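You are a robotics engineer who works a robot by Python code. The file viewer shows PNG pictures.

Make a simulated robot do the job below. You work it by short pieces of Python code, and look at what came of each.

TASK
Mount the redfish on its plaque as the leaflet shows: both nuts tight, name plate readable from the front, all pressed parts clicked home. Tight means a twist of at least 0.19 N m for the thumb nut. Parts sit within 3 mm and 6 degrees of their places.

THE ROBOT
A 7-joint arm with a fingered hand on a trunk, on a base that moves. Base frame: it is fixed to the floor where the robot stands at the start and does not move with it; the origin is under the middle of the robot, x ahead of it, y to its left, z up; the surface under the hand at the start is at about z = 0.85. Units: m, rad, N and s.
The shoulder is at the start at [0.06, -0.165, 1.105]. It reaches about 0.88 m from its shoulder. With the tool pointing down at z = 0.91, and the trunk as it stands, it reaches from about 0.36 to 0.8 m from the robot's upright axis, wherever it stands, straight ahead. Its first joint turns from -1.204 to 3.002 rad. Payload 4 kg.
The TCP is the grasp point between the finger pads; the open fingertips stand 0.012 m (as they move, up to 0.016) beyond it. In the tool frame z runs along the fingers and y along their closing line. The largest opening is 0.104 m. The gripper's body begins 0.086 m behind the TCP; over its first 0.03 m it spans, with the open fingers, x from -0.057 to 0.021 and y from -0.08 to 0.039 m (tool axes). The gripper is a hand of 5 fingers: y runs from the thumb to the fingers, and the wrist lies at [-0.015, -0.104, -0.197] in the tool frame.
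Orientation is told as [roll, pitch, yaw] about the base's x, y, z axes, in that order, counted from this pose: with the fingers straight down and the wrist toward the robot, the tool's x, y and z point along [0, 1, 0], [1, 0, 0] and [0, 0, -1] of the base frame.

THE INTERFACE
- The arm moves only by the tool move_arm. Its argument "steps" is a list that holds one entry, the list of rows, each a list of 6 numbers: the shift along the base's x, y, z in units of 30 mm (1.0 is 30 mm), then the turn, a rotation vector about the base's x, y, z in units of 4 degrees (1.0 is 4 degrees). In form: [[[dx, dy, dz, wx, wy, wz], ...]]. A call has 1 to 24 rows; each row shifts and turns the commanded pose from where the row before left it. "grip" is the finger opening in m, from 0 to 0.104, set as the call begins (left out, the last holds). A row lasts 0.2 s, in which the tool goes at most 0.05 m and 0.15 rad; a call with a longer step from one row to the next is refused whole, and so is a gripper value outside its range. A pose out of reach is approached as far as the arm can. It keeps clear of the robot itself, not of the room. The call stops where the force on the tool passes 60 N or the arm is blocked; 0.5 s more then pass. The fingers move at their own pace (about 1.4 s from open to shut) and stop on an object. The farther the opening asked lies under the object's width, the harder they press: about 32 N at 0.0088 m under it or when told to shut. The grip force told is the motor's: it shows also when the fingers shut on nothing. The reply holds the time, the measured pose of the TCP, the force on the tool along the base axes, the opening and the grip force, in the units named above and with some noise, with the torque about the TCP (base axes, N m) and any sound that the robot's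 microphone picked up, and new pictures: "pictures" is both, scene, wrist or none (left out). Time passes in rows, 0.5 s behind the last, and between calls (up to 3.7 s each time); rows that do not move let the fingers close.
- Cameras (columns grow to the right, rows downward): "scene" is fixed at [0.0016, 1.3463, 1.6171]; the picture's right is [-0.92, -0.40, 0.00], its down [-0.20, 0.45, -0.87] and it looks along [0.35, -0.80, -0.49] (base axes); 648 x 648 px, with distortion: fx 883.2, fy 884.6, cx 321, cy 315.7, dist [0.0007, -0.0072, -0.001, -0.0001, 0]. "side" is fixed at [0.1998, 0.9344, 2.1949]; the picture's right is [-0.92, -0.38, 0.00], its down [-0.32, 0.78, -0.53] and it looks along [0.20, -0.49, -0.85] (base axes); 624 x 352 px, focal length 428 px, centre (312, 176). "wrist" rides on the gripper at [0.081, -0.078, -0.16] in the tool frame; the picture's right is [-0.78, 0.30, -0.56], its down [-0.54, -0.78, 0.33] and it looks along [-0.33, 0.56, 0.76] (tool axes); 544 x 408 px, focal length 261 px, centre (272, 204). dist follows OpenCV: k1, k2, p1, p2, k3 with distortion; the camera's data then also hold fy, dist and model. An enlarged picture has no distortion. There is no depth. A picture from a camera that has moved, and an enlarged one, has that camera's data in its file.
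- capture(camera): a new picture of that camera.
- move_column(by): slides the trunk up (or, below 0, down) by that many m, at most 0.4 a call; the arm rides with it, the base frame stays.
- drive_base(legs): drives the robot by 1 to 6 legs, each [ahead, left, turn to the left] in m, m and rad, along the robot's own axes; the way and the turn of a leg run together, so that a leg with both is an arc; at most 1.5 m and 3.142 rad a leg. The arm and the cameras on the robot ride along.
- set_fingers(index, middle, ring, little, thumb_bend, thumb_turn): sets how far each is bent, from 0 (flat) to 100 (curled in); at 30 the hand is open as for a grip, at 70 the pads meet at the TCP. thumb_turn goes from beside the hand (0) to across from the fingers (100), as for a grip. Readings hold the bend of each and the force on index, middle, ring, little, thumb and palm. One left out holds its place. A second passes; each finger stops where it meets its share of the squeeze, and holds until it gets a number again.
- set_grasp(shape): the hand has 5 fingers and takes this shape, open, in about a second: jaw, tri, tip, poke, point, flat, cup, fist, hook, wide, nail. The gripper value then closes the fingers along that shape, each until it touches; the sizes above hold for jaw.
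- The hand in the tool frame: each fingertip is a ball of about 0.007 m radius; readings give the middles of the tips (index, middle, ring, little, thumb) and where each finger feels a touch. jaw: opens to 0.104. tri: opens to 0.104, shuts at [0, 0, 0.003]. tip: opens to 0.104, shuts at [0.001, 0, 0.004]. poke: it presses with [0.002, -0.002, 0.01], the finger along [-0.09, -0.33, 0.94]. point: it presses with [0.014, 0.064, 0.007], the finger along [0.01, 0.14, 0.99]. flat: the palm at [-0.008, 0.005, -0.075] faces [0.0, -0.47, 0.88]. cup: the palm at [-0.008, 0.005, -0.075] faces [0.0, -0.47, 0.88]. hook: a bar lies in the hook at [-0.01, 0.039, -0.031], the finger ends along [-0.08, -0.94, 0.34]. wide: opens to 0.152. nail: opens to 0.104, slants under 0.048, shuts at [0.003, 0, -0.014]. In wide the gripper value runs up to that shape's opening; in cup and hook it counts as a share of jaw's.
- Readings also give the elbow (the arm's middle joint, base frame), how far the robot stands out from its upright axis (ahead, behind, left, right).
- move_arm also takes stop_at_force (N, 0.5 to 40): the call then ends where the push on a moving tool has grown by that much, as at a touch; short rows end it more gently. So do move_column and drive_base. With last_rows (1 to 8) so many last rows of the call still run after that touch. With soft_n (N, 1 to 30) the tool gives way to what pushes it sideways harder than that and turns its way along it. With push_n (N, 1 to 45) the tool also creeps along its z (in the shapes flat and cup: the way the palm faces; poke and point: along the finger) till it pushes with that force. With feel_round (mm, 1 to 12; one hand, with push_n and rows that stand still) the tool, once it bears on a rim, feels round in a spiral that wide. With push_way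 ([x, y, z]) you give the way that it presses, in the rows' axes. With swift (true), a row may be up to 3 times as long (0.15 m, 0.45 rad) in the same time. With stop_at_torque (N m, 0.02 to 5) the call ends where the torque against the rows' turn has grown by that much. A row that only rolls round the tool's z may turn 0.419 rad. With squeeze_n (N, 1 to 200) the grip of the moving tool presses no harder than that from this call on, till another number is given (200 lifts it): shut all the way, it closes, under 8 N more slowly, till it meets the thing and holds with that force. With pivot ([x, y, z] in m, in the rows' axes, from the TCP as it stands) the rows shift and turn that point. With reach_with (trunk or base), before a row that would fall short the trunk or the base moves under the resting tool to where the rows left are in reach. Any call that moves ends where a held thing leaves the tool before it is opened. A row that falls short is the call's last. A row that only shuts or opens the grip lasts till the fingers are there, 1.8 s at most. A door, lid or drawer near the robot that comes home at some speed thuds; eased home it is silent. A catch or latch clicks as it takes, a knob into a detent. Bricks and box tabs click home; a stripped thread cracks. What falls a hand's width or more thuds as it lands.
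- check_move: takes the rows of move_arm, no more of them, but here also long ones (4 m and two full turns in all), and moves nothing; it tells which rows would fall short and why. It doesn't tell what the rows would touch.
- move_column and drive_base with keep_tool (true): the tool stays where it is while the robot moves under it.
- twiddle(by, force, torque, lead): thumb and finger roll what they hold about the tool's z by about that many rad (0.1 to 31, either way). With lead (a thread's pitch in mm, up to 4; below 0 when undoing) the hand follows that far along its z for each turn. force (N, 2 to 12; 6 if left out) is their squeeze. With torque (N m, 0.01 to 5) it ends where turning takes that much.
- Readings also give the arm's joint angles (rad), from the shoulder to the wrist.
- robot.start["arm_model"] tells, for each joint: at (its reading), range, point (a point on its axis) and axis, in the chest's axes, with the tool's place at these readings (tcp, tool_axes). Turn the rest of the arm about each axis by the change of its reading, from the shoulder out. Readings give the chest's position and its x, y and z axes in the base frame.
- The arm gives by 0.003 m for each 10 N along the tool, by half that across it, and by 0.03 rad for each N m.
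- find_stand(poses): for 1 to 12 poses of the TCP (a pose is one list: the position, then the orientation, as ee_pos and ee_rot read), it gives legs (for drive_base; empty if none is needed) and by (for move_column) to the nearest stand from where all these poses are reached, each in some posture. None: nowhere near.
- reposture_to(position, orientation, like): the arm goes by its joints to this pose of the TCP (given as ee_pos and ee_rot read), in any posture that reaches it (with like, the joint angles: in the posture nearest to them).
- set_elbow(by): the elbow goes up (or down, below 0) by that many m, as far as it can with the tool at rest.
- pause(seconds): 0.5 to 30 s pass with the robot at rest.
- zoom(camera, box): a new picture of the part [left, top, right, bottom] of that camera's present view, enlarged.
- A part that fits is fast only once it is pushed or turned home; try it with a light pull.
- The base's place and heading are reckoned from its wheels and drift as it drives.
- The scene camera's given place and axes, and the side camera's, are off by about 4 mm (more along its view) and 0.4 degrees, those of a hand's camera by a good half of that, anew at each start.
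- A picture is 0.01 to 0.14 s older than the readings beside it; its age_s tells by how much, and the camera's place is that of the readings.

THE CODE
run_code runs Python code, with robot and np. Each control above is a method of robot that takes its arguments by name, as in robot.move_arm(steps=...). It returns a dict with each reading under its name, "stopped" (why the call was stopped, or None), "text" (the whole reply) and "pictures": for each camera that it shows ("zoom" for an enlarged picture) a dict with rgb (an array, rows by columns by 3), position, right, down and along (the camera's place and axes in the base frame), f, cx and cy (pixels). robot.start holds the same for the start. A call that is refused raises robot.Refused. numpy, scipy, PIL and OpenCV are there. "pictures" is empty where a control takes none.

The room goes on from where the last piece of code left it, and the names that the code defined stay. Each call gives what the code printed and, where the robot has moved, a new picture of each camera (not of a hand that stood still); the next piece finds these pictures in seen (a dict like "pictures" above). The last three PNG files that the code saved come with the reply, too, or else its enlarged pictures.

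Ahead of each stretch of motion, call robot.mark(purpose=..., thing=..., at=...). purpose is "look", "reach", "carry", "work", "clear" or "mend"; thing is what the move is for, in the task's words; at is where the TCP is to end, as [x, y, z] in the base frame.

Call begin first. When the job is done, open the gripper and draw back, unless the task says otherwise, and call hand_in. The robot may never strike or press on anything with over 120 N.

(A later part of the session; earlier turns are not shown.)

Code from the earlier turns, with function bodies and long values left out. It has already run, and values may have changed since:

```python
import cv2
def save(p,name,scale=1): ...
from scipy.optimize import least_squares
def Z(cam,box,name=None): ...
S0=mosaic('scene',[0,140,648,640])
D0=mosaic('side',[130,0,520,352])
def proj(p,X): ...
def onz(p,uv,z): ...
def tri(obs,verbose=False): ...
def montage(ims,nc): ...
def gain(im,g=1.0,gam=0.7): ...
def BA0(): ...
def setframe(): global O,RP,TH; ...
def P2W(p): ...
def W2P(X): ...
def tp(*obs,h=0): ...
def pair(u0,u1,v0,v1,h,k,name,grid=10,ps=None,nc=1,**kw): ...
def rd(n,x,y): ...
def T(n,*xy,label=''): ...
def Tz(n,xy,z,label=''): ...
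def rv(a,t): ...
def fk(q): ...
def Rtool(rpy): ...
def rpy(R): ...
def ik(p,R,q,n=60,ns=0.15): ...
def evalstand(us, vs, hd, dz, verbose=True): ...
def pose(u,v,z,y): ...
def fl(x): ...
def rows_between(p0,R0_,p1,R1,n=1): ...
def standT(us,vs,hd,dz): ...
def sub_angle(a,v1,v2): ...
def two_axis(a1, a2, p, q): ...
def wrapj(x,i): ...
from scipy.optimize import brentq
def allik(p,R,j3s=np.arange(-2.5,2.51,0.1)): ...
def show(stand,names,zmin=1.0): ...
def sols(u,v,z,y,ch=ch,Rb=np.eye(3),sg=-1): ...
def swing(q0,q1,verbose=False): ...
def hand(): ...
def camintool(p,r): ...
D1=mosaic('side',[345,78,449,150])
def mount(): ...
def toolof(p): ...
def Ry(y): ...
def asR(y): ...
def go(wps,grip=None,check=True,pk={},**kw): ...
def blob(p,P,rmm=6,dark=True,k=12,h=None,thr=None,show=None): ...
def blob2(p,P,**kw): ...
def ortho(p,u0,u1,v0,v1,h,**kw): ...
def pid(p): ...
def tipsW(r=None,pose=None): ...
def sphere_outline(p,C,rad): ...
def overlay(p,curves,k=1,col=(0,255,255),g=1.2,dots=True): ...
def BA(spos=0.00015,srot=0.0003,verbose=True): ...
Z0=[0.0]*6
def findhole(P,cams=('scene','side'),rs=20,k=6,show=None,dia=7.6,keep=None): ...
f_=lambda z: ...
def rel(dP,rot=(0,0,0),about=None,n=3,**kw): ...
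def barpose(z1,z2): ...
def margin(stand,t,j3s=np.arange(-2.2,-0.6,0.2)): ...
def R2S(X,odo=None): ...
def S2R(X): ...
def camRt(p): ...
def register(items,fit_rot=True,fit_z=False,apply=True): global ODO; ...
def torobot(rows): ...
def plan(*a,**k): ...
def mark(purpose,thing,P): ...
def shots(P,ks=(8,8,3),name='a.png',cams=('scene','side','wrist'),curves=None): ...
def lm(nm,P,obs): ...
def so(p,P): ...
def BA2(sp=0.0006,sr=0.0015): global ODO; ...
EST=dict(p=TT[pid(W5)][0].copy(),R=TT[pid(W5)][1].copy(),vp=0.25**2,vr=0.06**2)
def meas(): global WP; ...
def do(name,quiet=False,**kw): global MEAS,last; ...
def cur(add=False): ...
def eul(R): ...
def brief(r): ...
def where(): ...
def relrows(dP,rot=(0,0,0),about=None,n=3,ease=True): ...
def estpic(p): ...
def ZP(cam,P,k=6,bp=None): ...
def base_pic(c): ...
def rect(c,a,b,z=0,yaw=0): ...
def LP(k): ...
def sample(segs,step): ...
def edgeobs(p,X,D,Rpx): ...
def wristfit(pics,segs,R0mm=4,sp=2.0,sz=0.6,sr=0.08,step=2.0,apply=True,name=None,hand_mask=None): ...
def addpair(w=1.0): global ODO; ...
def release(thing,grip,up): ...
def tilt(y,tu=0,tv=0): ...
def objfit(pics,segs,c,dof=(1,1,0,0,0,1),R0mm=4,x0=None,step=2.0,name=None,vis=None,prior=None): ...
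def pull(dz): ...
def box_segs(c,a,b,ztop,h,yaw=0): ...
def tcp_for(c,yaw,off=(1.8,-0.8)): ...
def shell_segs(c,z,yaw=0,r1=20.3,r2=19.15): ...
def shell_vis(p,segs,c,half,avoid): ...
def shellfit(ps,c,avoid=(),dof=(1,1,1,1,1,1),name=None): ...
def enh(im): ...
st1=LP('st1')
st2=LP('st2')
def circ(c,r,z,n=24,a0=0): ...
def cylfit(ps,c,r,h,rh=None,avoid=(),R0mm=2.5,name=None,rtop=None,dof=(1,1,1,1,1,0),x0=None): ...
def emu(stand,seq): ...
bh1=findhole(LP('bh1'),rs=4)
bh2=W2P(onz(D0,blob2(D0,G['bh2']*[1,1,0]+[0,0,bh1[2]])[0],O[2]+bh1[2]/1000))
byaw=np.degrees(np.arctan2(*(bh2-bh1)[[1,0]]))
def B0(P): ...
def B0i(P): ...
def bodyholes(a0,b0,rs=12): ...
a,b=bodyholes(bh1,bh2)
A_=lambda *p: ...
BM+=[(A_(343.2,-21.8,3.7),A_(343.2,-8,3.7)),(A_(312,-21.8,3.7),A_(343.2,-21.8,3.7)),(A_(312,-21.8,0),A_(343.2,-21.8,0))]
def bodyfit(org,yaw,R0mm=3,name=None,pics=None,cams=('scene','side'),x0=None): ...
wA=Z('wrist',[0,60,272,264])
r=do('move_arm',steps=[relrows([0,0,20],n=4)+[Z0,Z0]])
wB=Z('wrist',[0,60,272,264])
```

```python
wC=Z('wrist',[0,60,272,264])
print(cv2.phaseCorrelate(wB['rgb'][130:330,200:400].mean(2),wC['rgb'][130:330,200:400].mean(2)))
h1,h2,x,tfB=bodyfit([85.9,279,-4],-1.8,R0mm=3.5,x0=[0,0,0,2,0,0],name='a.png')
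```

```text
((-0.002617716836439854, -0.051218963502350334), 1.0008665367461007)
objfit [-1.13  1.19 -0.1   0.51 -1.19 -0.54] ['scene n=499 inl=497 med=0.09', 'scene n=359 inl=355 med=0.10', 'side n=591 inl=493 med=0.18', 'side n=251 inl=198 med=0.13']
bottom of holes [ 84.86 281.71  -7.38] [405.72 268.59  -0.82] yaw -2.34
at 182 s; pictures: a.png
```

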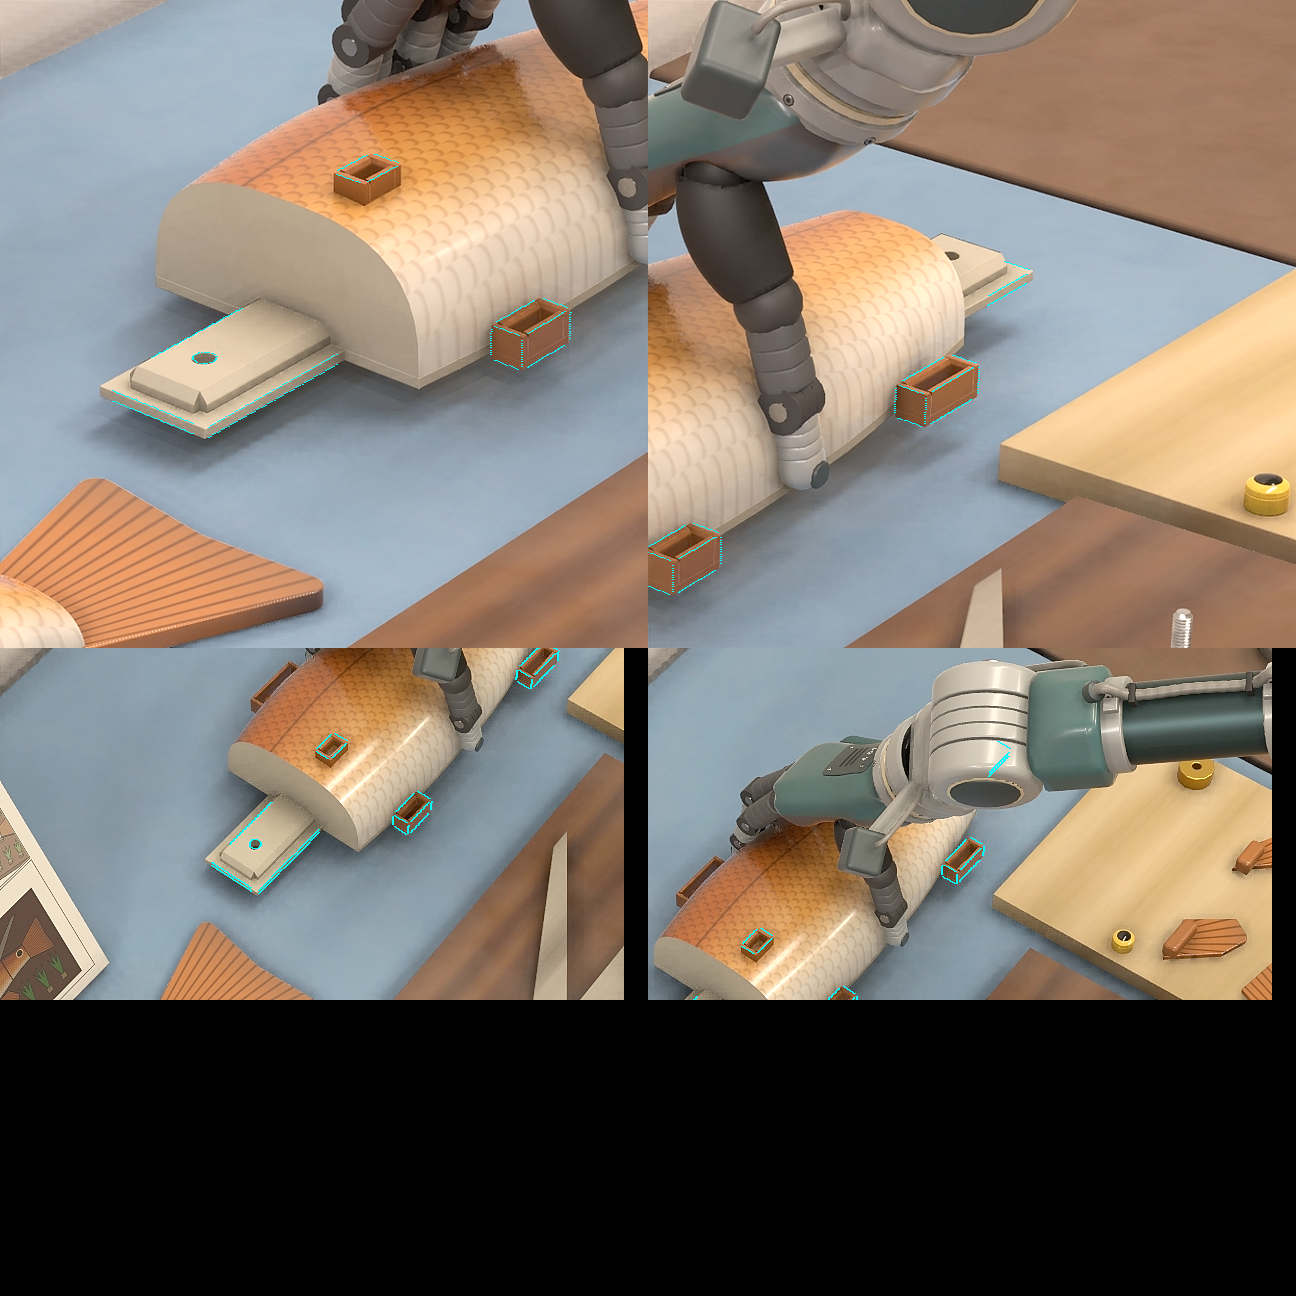

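```python
def tool_for(c_now,R_now,c_tgt,R_tgt=np.eye(3)):
    """tool pose (plaque position, world rotation) that takes a held thing from (c_now,R_now) to the target; plaque axes"""
    Rc=R_tgt@R_now.T;P=np.array(c_tgt,float)+Rc@(W2P(EST['p'])-c_now);return P,RP@Rc@RP.T@EST['R']
def bodypose(tf):
    c=tf([160.6,0,0]);R=np.array([tf([161.6,0,0])-c,tf([160.6,1,0])-c,tf([160.6,0,1])-c]).T
    return c-[0.25,0.07,-0.23],rv([1,0,0],np.radians(0.25))@R
cS=(st1+st2)/2;c,Rn=bodypose(tfB)
Pt,Rt=tool_for(c,Rn,[cS[0],cS[1],57.5]);print(Pt,eul(Rt))
P=W2P(EST['p']);mark('carry','body',Pt-[0,0,29.5])
r=go([(P[0]-10,P[1]-10,Pt[2]+12,EST['R']),(Pt[0]+3,Pt[1]+3,Pt[2]+12,Rt),(*Pt,Rt)],pk=dict(rad=[50,12],vmax=28,acc=7));hand()
h1,h2,x,tfB=bodyfit([st1[0],st1[1],57.5],0,R0mm=3.5,name='a.png');print(h1-st1,h2-st2)
```

```text
[-21.6081  22.5266  69.2864] [ 1.0646 -0.7748  1.2656]
19 rows
t=185.9 P=[-20.   22.3  68.7] yaw,tU,tV=[ 0.97 -0.99  1.14] F=[-0.2 -0.  -4.3] M=[ 0.01  0.   -0.07] w=102.8 ff=30.1 stop=None
   > touch: [[0.0056, 0.0599, -0.0017], [-0.0108, 0.0583, 0.003], [-0.0259, 0.0562, 0.0004], -, [0.0003, -0.0544, -0.007]]
bend [28.0, 28.0, 29.0, 31.0, 36.0, 97.0] forces [14.5, 11.2, 7.1, 0.0, 32.6, 0.0] 
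tips [[6.7, 64.4, -0.6], [-10.9, 64.0, 3.5], [-27.9, 60.7, 0.2], [-43.1, 57.1, -19.8], [0.3, -58.9, 0.4]] 
q [1.157, 0.82, -1.524, 2.194, 0.559, -1.527, 1.618] elbow [0.2174, -0.1315, 1.1595] chest [-0.0622, 0.2691, 1.2584]
objfit [ 1.07 -1.12 -0.74 -0.35 -0.16 -0.05] ['scene n=493 inl=483 med=0.08', 'scene n=274 inl=254 med=0.10', 'side n=464 inl=351 med=0.16', 'side n=219 inl=168 med=0.13']
bottom of holes [-177.18   19.18   56.31] [144.02  18.9   57.2 ] yaw -0.05
[ 1.0721 -0.9712  3.9744] [ 0.8848 -1.3247  4.8697]
at 186 s; pictures: scene, wrist, side, a.png
```

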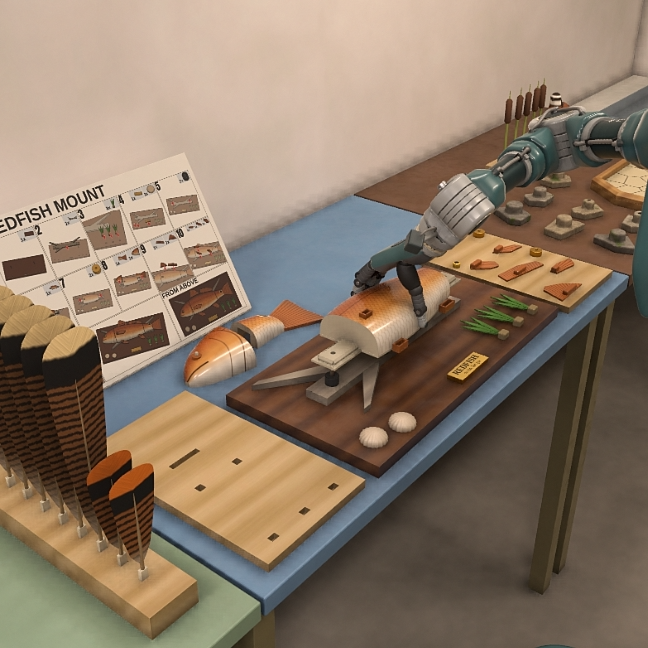

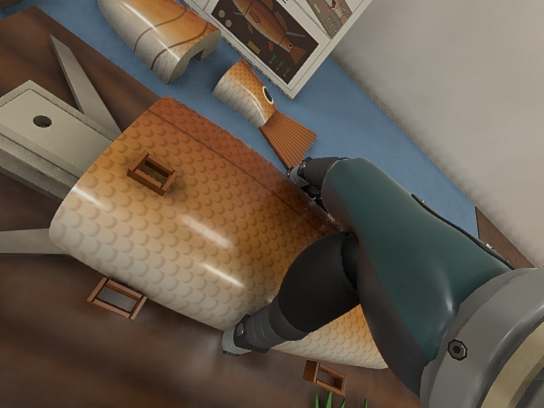

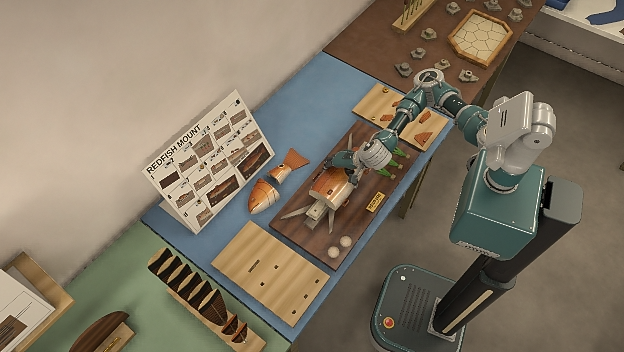

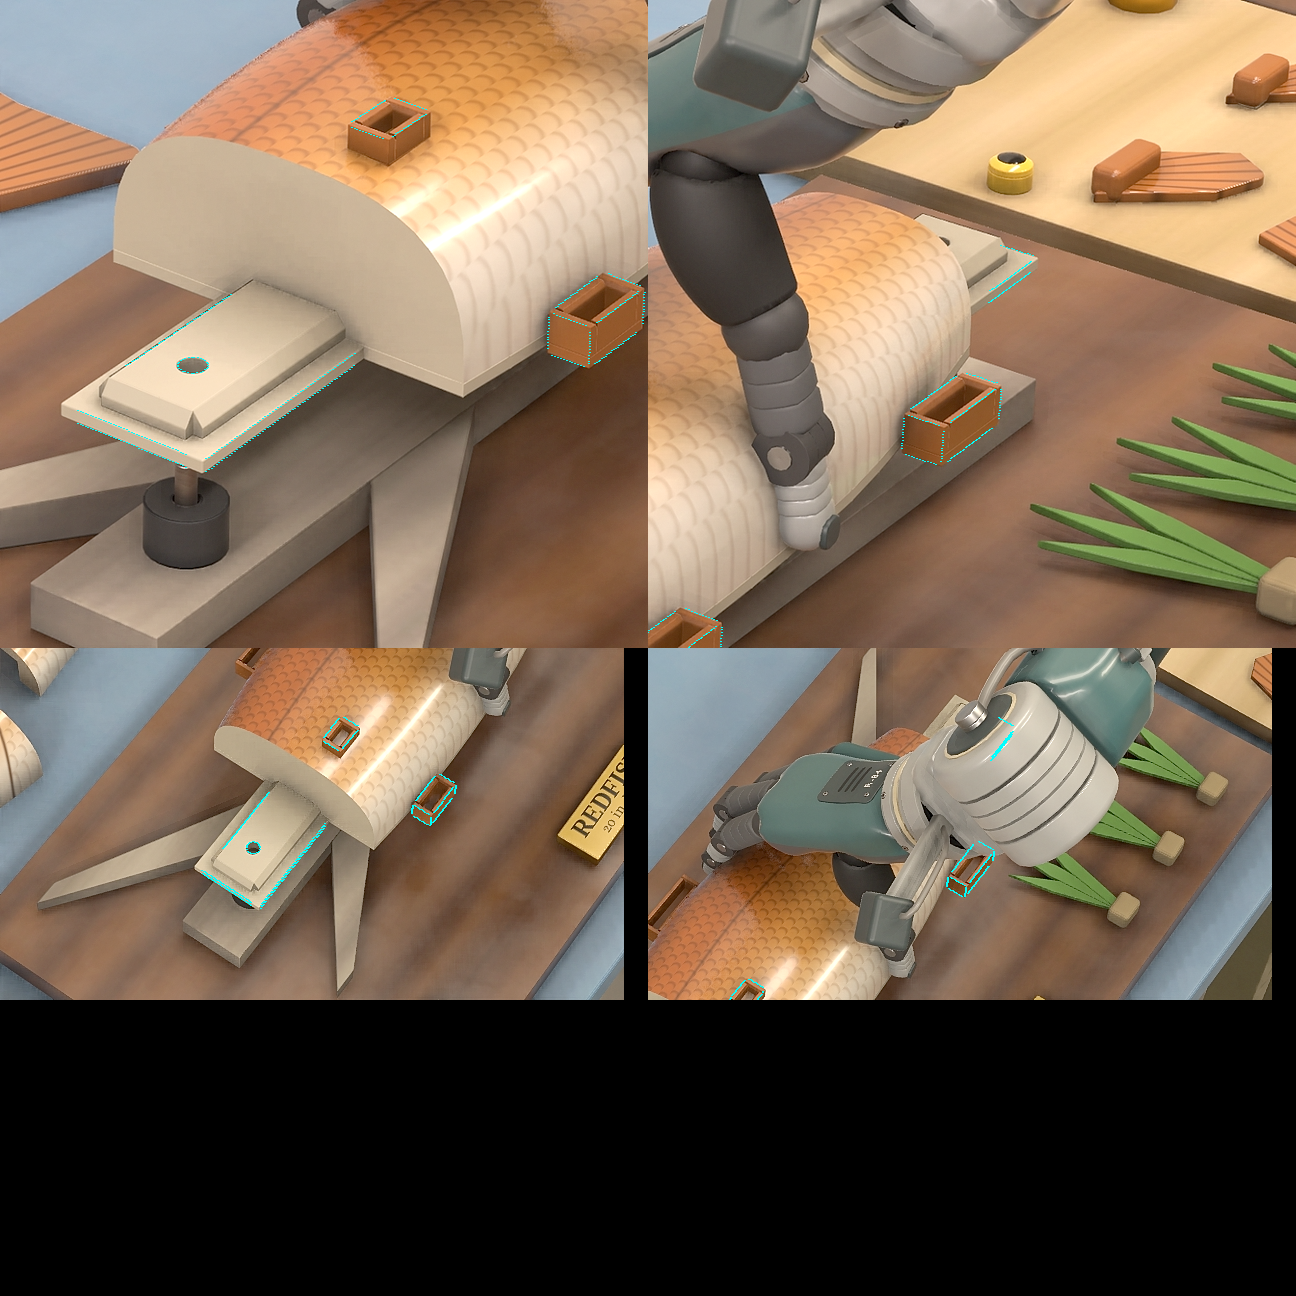

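```python
import inspect
print(h1,h2,x)
print(EST)
hand()
```

```text
[-177.1776   19.184    56.3071] [144.021   18.8957  57.2037] [ 1.0714 -1.1153 -0.7446 -0.3474 -0.1598 -0.0519]
{'p': array([0.4072, 0.1685, 0.9385]), 'R': array([[ 0.2152,  0.9765, -0.0121],
       [ 0.9764, -0.2149,  0.0234],
       [ 0.0202, -0.0169, -0.9997]]), 'vp': 0.3015876972159215, 'vr': 0.006399590426209301, 'loaded': np.True_}
bend [28.0, 28.0, 29.0, 31.0, 36.0, 97.0] forces [14.5, 11.2, 7.1, 0.0, 32.6, 0.0] 
tips [[6.7, 64.4, -0.6], [-10.9, 64.0, 3.5], [-27.9, 60.7, 0.2], [-43.1, 57.1, -19.8], [0.3, -58.9, 0.4]] 
q [1.157, 0.82, -1.524, 2.194, 0.559, -1.527, 1.618] elbow [0.2174, -0.1315, 1.1595] chest [-0.0622, 0.2691, 1.2584]
at 186 s; pictures: none, as the robot has not moved
```

```python
rows=relrows([-0.73,1.2,-2],rot=(0.1,0.15,0.05),about=(h1+h2)/2,n=2)
r=do('move_arm',steps=[rows],stop_at_force=5);where()
h1,h2,x,tfB=bodyfit((h1+h2)/2+[-0.73-160.6,1.2,-2],0.0,R0mm=2.5,name='b.png')
print('off',h1-st1,h2-st2)
```

```text
t=186.6 P=[-22.2  21.5  66.9] yaw,tU,tV=[ 1.   -0.69  1.51] F=[ 0.5 -0.4 -4.4] M=[-0.01 -0.04  0.02] w=102.8 ff=30.1 stop=None
   > touch: [[0.006, 0.0599, -0.002], [-0.0105, 0.059, 0.0021], [-0.0268, 0.0562, 0.0004], -, [0.0013, -0.0538, -0.0067]]
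objfit [-0.72 -0.97  0.02 -0.08  0.15 -0.  ] ['scene n=502 inl=495 med=0.08', 'scene n=278 inl=252 med=0.10', 'side n=472 inl=350 med=0.15', 'side n=201 inl=151 med=0.14']
bottom of holes [-178.63   19.28   55.19] [142.57  19.27  54.36] yaw -0.00
off [-0.3783 -0.8745  2.8574] [-0.5653 -0.9518  2.0296]
at 187 s; pictures: scene, wrist, side, b.png
```

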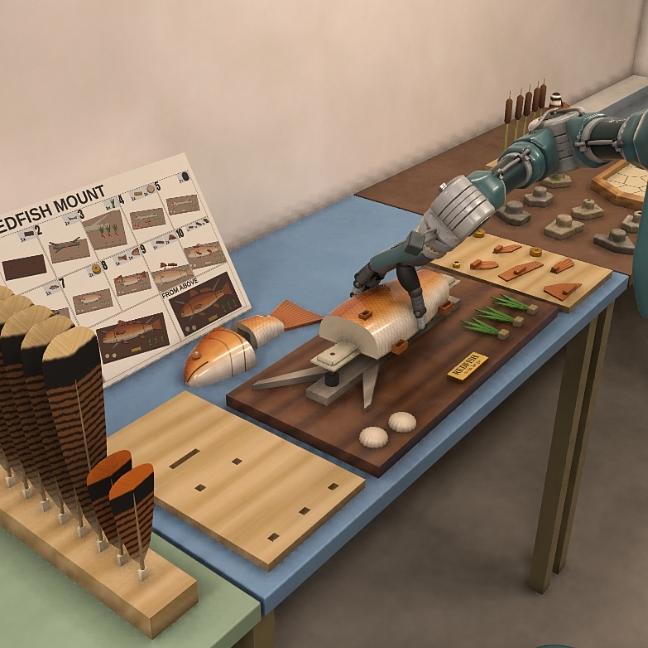

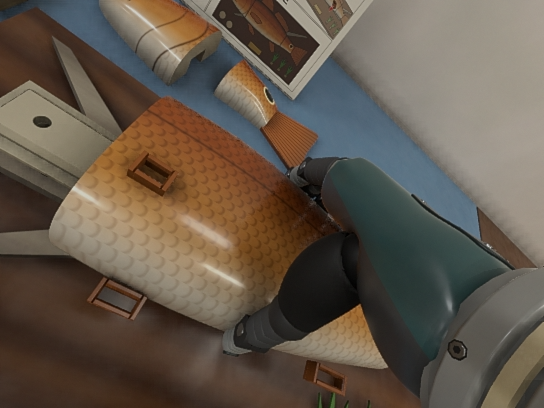

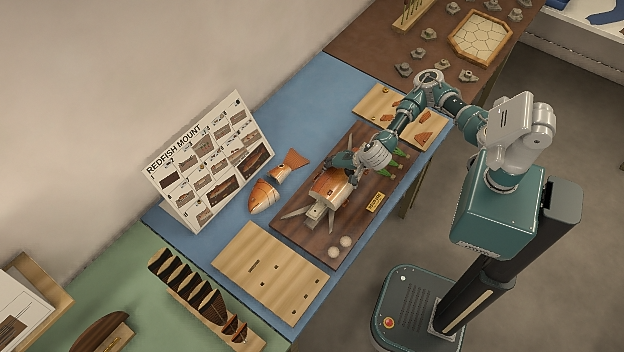

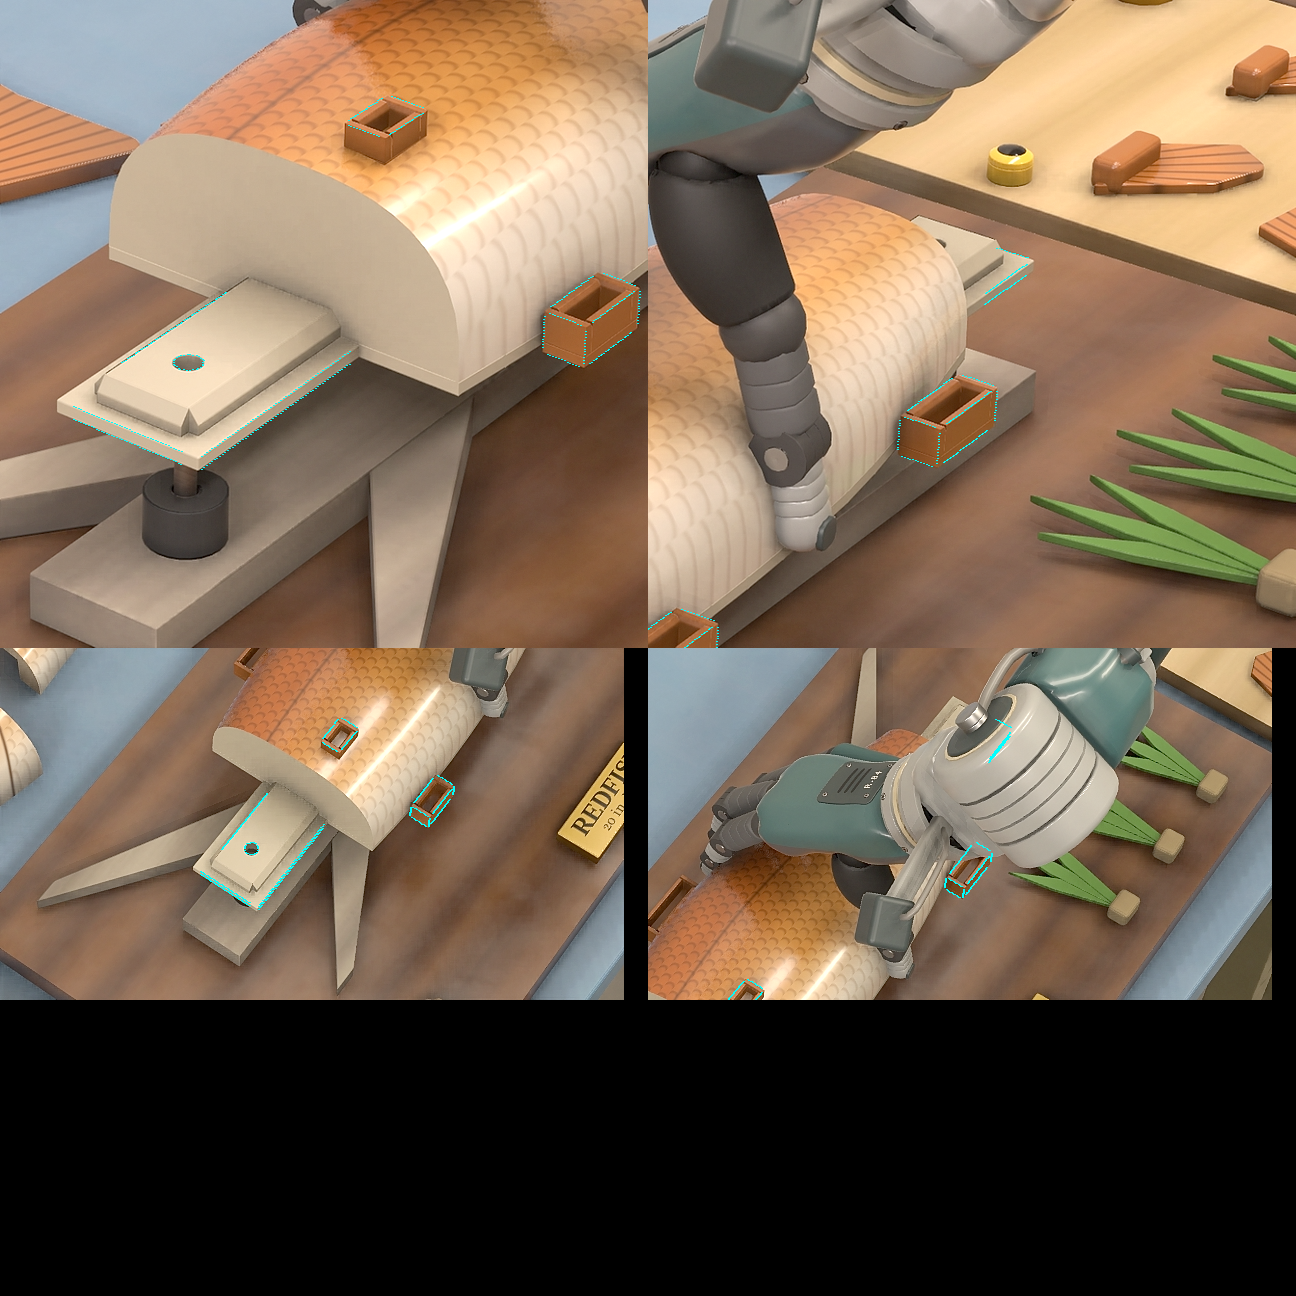

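```python
rows=relrows([0.55,0.9,-1.0],rot=(0.05,-0.08,0.0),about=(h1+h2)/2,n=2)+relrows([0,0,-6],n=2)+relrows([0,0,-21.5],n=5,ease=False)
r=do('move_arm',steps=[rows],stop_at_force=5);where()
zb=W2P(EST['p'])[2]-66.9+54.8
h1,h2,x,tfB=bodyfit([st1[0],st1[1],zb],0.0,R0mm=2.5,name='b.png')
print('off',h1-st1,h2-st2)
```

```text
t=189.2 P=[-21.9  22.5  40.3] yaw,tU,tV=[ 0.86 -0.67  1.54] F=[-0.1 -2.1 -2.9] M=[-0.04 -0.01 -0.06] w=102.8 ff=29.8 stop=stopped in row 9: the force on the tool changed by as much as was asked; the commanded pose now lies on the row's line, as far along as the tool got
   > touch: [[0.006, 0.0598, -0.0012], [-0.0113, 0.0583, 0.0031], [-0.0277, 0.0558, 0.0005], -, [-0.0002, -0.0539, -0.0071]]
   > stopped in row 9: the force on the tool changed by as much as was asked; the commanded pose now lies on the row's line, as far along as the tool got
objfit [ 0.36  0.85 -0.27 -0.14  0.    0.03] ['scene n=497 inl=490 med=0.09', 'scene n=265 inl=260 med=0.11', 'side n=489 inl=354 med=0.15', 'side n=208 inl=163 med=0.14']
bottom of holes [-177.89   20.91   27.95] [143.31  21.1   27.92] yaw 0.03
off [  0.3583   0.7522 -24.3846] [  0.1724   0.8778 -24.4116]
at 189 s; pictures: scene, wrist, side, b.png
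```

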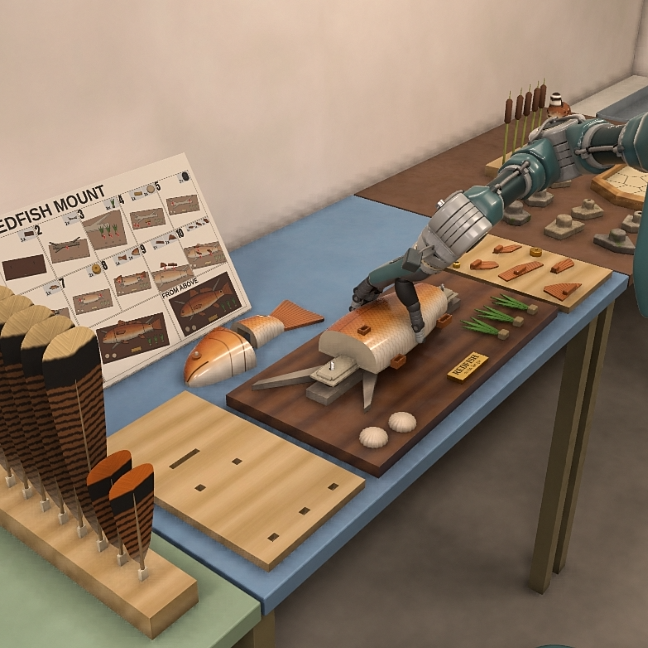

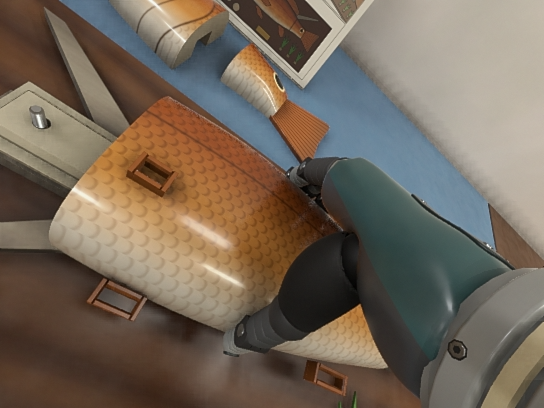

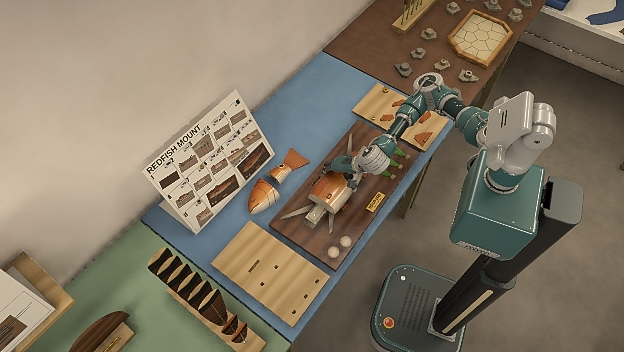

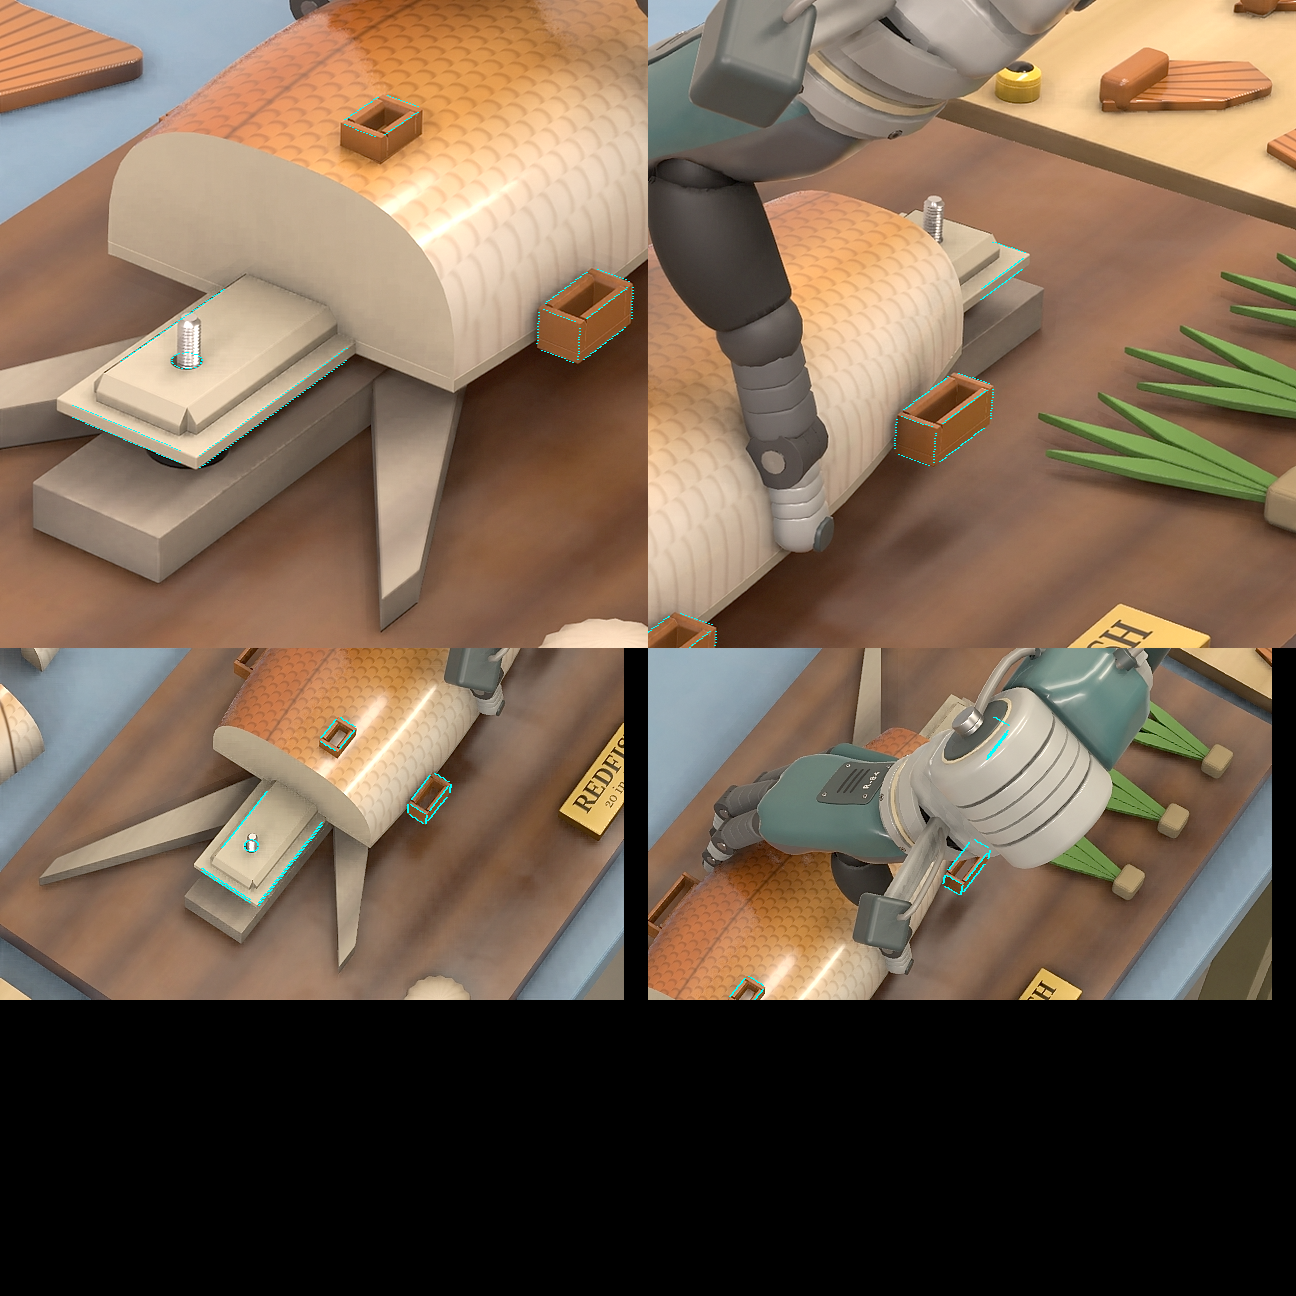

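```python
ps=[ZP('scene',[485,131,0],k=12),ZP('scene',[475,-5,0],k=12),ZP('side',[485,131,0],k=12),ZP('side',[475,-5,0],k=12)]
ims=[overlay(p,[],g=1.1) for p in ps]
save(montage(ims,2),'a.png')
for p in ps: print(p['rgb'].shape,p['f'])
```

```text
(648, 648, 3) 10591.2
(648, 648, 3) 10591.2
(352, 624, 3) 5132.1
(352, 624, 3) 5120.4
at 189 s; pictures: a.png
```

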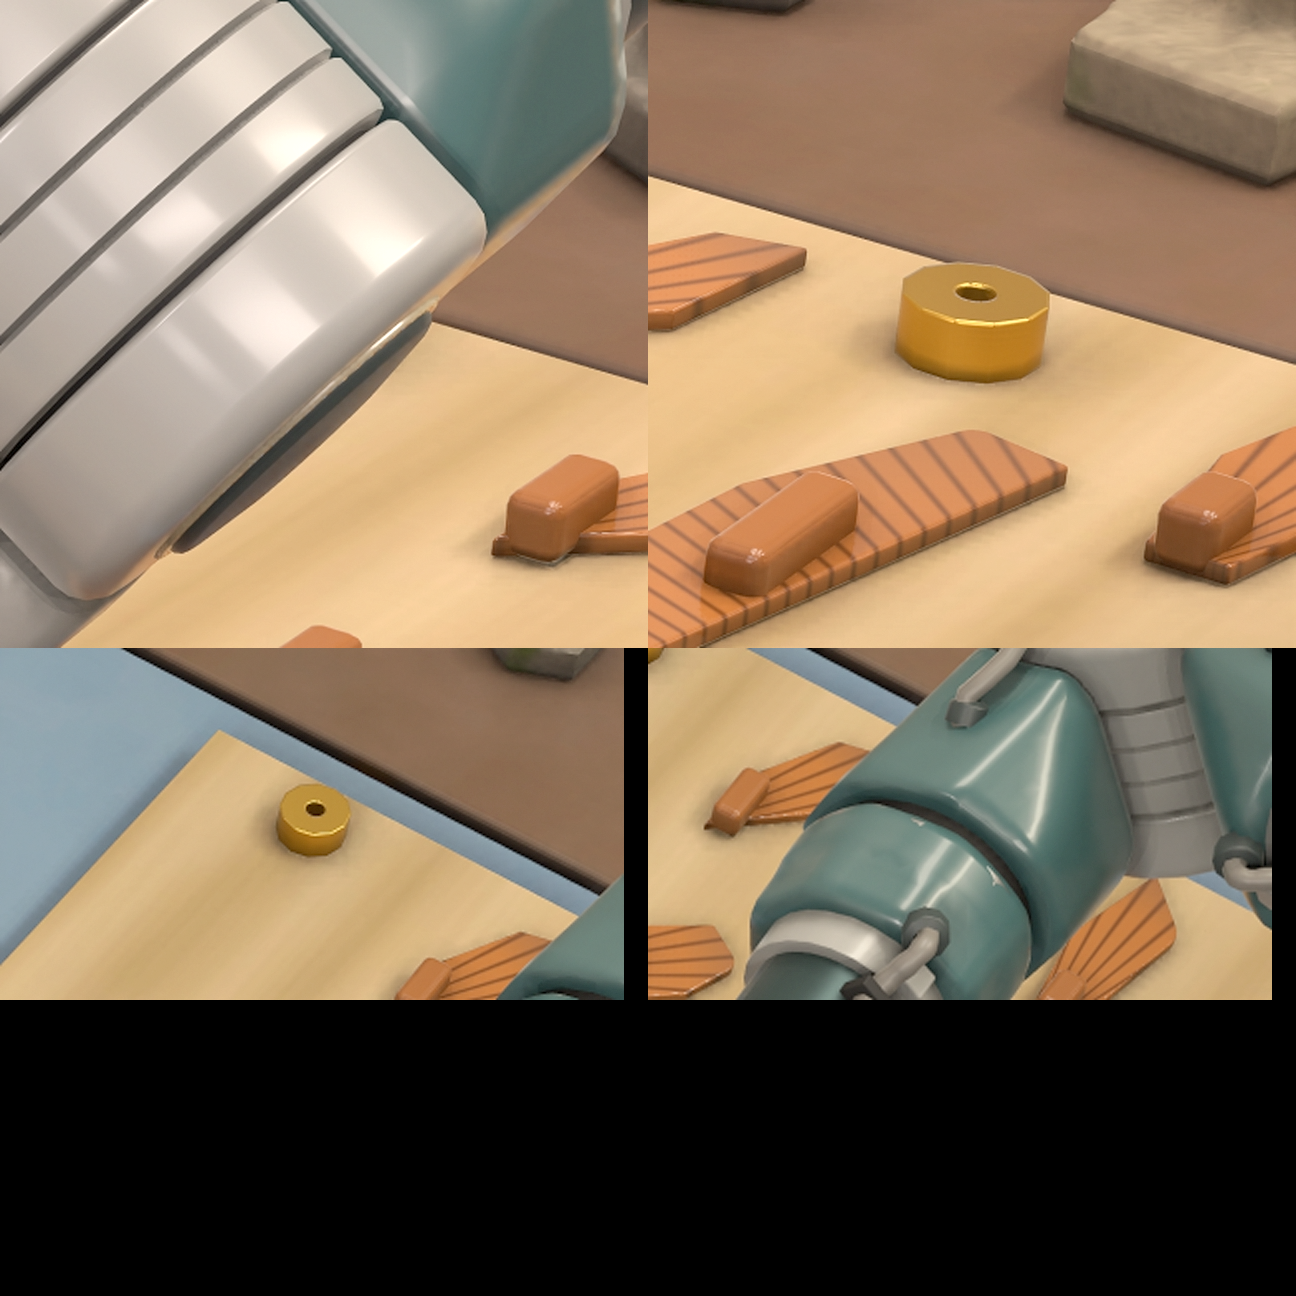

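```python
pn=ps
for nm in ('S0','D0','D1'):
    p=globals()[nm];print(nm,type(p),p.keys() if isinstance(p,dict) else len(p), p['rgb'].shape if isinstance(p,dict) else '')
pair(300,520,-150,170,5.9,2.2,'a.png',ps=[D1,S0],nc=2,grid=20)
```

```text
S0 <class 'dict'> dict_keys(['position', 'right', 'down', 'along', 'f', 'cx', 'cy', 'age_s', 'rgb', 'cam', 'sm']) (3000, 3888, 3)
D0 <class 'dict'> dict_keys(['position', 'right', 'down', 'along', 'f', 'cx', 'cy', 'age_s', 'rgb', 'cam', 'sm']) (2112, 2340, 3)
D1 <class 'dict'> dict_keys(['position', 'right', 'down', 'along', 'f', 'cx', 'cy', 'age_s', 'rgb', 'cam']) (432, 624, 3)
at 189 s; pictures: a.png
```

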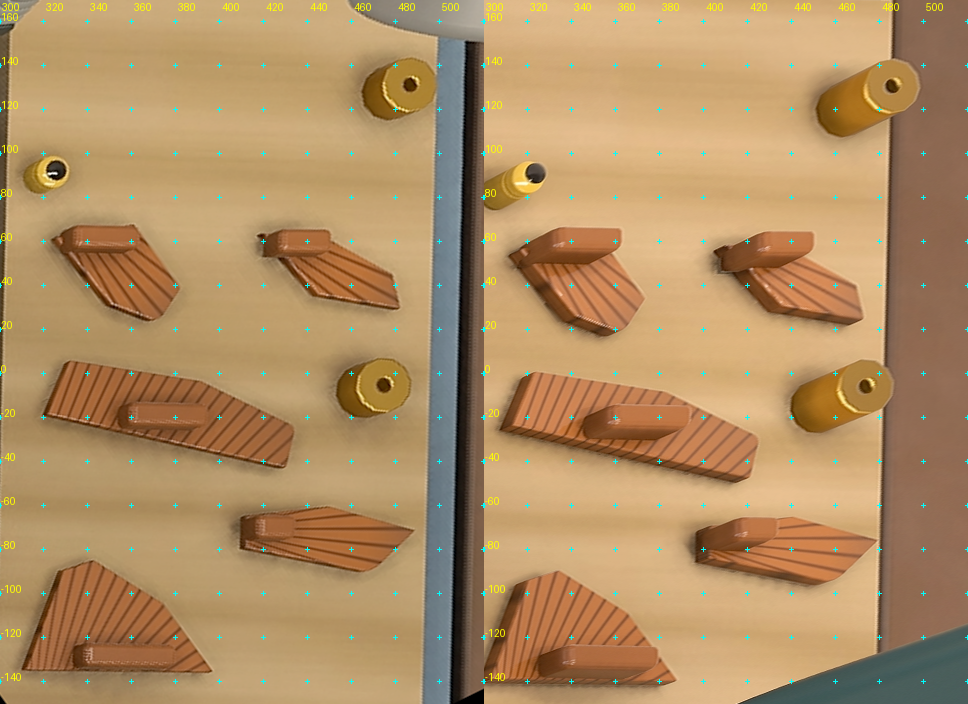

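```python
def nutsegs(c,r,h,ph,p=None,rh=3.1,avoid=()):
    c=np.array(c,float);top=circ(c,r,c[2],12,ph);bot=circ(c,r,c[2]-h,12,ph);hole=circ(c,rh,c[2],12)
    return top,bot,hole
def nutfit0(ps,c,r=12.3,h=12,ph=0,name=None):
    y=np.array([*c,r,h,ph,3.1],float)
    def model(y,p,vis=None):
        top,bot,hole=nutsegs(y[:3],y[3],y[4],y[5],rh=y[6])
        if vis is None: vis=(shell_vis(p,bot,y[:3],70,()),[i for i in range(12) if i not in shell_vis(p,top,y[:3],85,())])
        segs=[bot[i] for i in vis[0]]+[top[i] for i in vis[1]]+hole
        X=[];D=[]
        for a,b in segs:
            for t in ((0.25,0.5,0.75) if np.linalg.norm(b-a)>3 else (0.5,)): X.append(a+(b-a)*t);D.append((b-a)/np.linalg.norm(b-a))
        return np.array(X),np.array(D),vis
    for Rmm in (2,1.2,0.8,0.6):
        ob=[]
        for p in ps:
            X,D,vis=model(y,p);sc=p['f']/np.linalg.norm(P2W(X)-camRt(p)[1],axis=1)/1000
            m,n,ok=edgeobs(p,X,D,np.maximum(Rmm*sc,2.0));ob.append((p,vis,m,n,ok,sc))
        f=lambda y:np.concatenate([(((proj(p,P2W(model(y,p,vis)[0]))-m)*n).sum(1)/sc)[ok] for p,vis,m,n,ok,sc in ob])
        s=least_squares(f,y,loss='cauchy',f_scale=0.2);y=s.x
    print(np.round(y,2),'med %.2f'%np.median(np.abs(s.fun)),'cost %.2f'%s.cost)
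    return y,s.cost,[(p,proj(p,P2W(model(y,p)[0]))) for p in ps]
def crop(p,P,half,q=None,size=400):
    c=proj(p,P2W(P));sc=p['f']/np.linalg.norm(P2W(P)-camRt(p)[1])/1000;k=size/(2*half*sc)
    M=np.array([[k,0,size/2-k*c[0]],[0,k,size/2-k*c[1]]]);im=cv2.warpAffine(p['rgb'],M,(size,size),flags=cv2.INTER_CUBIC)
    if q is not None:
        for a in (q-c)*k+size/2: cv2.circle(im,(int(round(a[0])),int(round(a[1]))),1,(0,255,255),-1)
    return im
ims=[];NUT={}
for nm,c,pp in (('A',[487,131,6],[S0,D1,pn[2]]),('B',[475.5,-5,6],[S0,D1,pn[1]])):
    best=min((nutfit0(pp,c,ph=ph) for ph in (0,10,20)),key=lambda t:t[1]);NUT[nm]=best[0]
    ims+=[crop(p,best[0][:3]-[0,0,5],22,q) for p,q in best[2]]
save(montage(ims,3),'a.png')
```

```text
Traceback (most recent call last):
  File "code100", line 31, in <module>
    best=min((nutfit0(pp,c,ph=ph) for ph in (0,10,20)),key=lambda t:t[1]);NUT[nm]=best[0]
  File "code100", line 31, in <genexpr>
    best=min((nutfit0(pp,c,ph=ph) for ph in (0,10,20)),key=lambda t:t[1]);NUT[nm]=best[0]
              ~~~~~~~^^^^^^^^^^^^
  File "code100", line 20, in nutfit0
    s=least_squares(f,y,loss='cauchy',f_scale=0.2);y=s.x
  File "code100", line 19, in <lambda>
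    f=lambda y:np.concatenate([(((proj(p,P2W(model(y,p,vis)[0]))-m)*n).sum(1)/sc)[ok] for p,vis,m,n,ok,sc in ob])
                                  ~~~~~~~~~~~~~~~~~~~~~~~~~~~~~~^~
ValueError: operands could not be broadcast together with shapes (66,2) (42,2)
at 189 s; pictures: none, as the robot has not moved
```

```python
def nutfit0(ps,c,r=12.3,h=12,ph=0,name=None):
    y=np.array([*c,r,h,ph,3.1],float)
    def model(y,p,vis=None):
        top,bot,hole=nutsegs(y[:3],y[3],y[4],y[5],rh=y[6])
        if vis is None: vis=(shell_vis(p,bot,y[:3],70,()),[i for i in range(12) if i not in shell_vis(p,top,y[:3],85,())])
        segs=[(bot[i],3) for i in vis[0]]+[(top[i],3) for i in vis[1]]+[(s,1) for s in hole]
        X=[];D=[]
        for (a,b),k in segs:
            for t in ((0.25,0.5,0.75) if k==3 else (0.5,)): X.append(a+(b-a)*t);D.append((b-a)/np.linalg.norm(b-a))
        return np.array(X),np.array(D),vis
    for Rmm in (2,1.2,0.8,0.6):
        ob=[]
        for p in ps:
            X,D,vis=model(y,p);sc=p['f']/np.linalg.norm(P2W(X)-camRt(p)[1],axis=1)/1000
            m,n,ok=edgeobs(p,X,D,np.maximum(Rmm*sc,2.0));ob.append((p,vis,m,n,ok,sc))
        y0=y.copy()
        f=lambda y:np.concatenate([(((proj(p,P2W(model(y,p,vis)[0]))-m)*n).sum(1)/sc)[ok] for p,vis,m,n,ok,sc in ob]+[(y-y0)*0.02])
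        s=least_squares(f,y+1e-3,loss='cauchy',f_scale=0.2);y=s.x
    print(np.round(y,2),'med %.2f'%np.median(np.abs(s.fun)),'cost %.2f'%s.cost)
    return y,s.cost,[(p,proj(p,P2W(model(y,p)[0]))) for p in ps]
ims=[];NUT={}
for nm,c,pp in (('A',[487,131,6],[S0,D1,pn[2]]),('B',[475.5,-5,6],[S0,D1,pn[1]])):
    best=min((nutfit0(pp,c,ph=ph) for ph in (0,10,20)),key=lambda t:t[1]);NUT[nm]=best[0]
    ims+=[crop(p,best[0][:3]-[0,0,5],22,q) for p,q in best[2]]
save(montage(ims,3),'a.png')
```

```text
[487.12 131.72   5.15  12.56  10.8   -4.15   3.12] med 0.08 cost 0.58
[487.05 131.68   5.18  12.66  10.76   4.4    3.1 ] med 0.07 cost 0.73
[487.08 131.7    5.17  12.57  10.77  25.92   3.1 ] med 0.08 cost 0.53
[475.6   -4.82   4.97  12.59  10.87   9.13   3.14] med 0.04 cost 0.62
[475.64  -4.8    4.95  12.57  10.88   9.58   3.14] med 0.04 cost 0.63
[475.53  -4.82   4.99  12.62  10.86  10.38   3.16] med 0.06 cost 0.60
at 189 s; pictures: a.png
```

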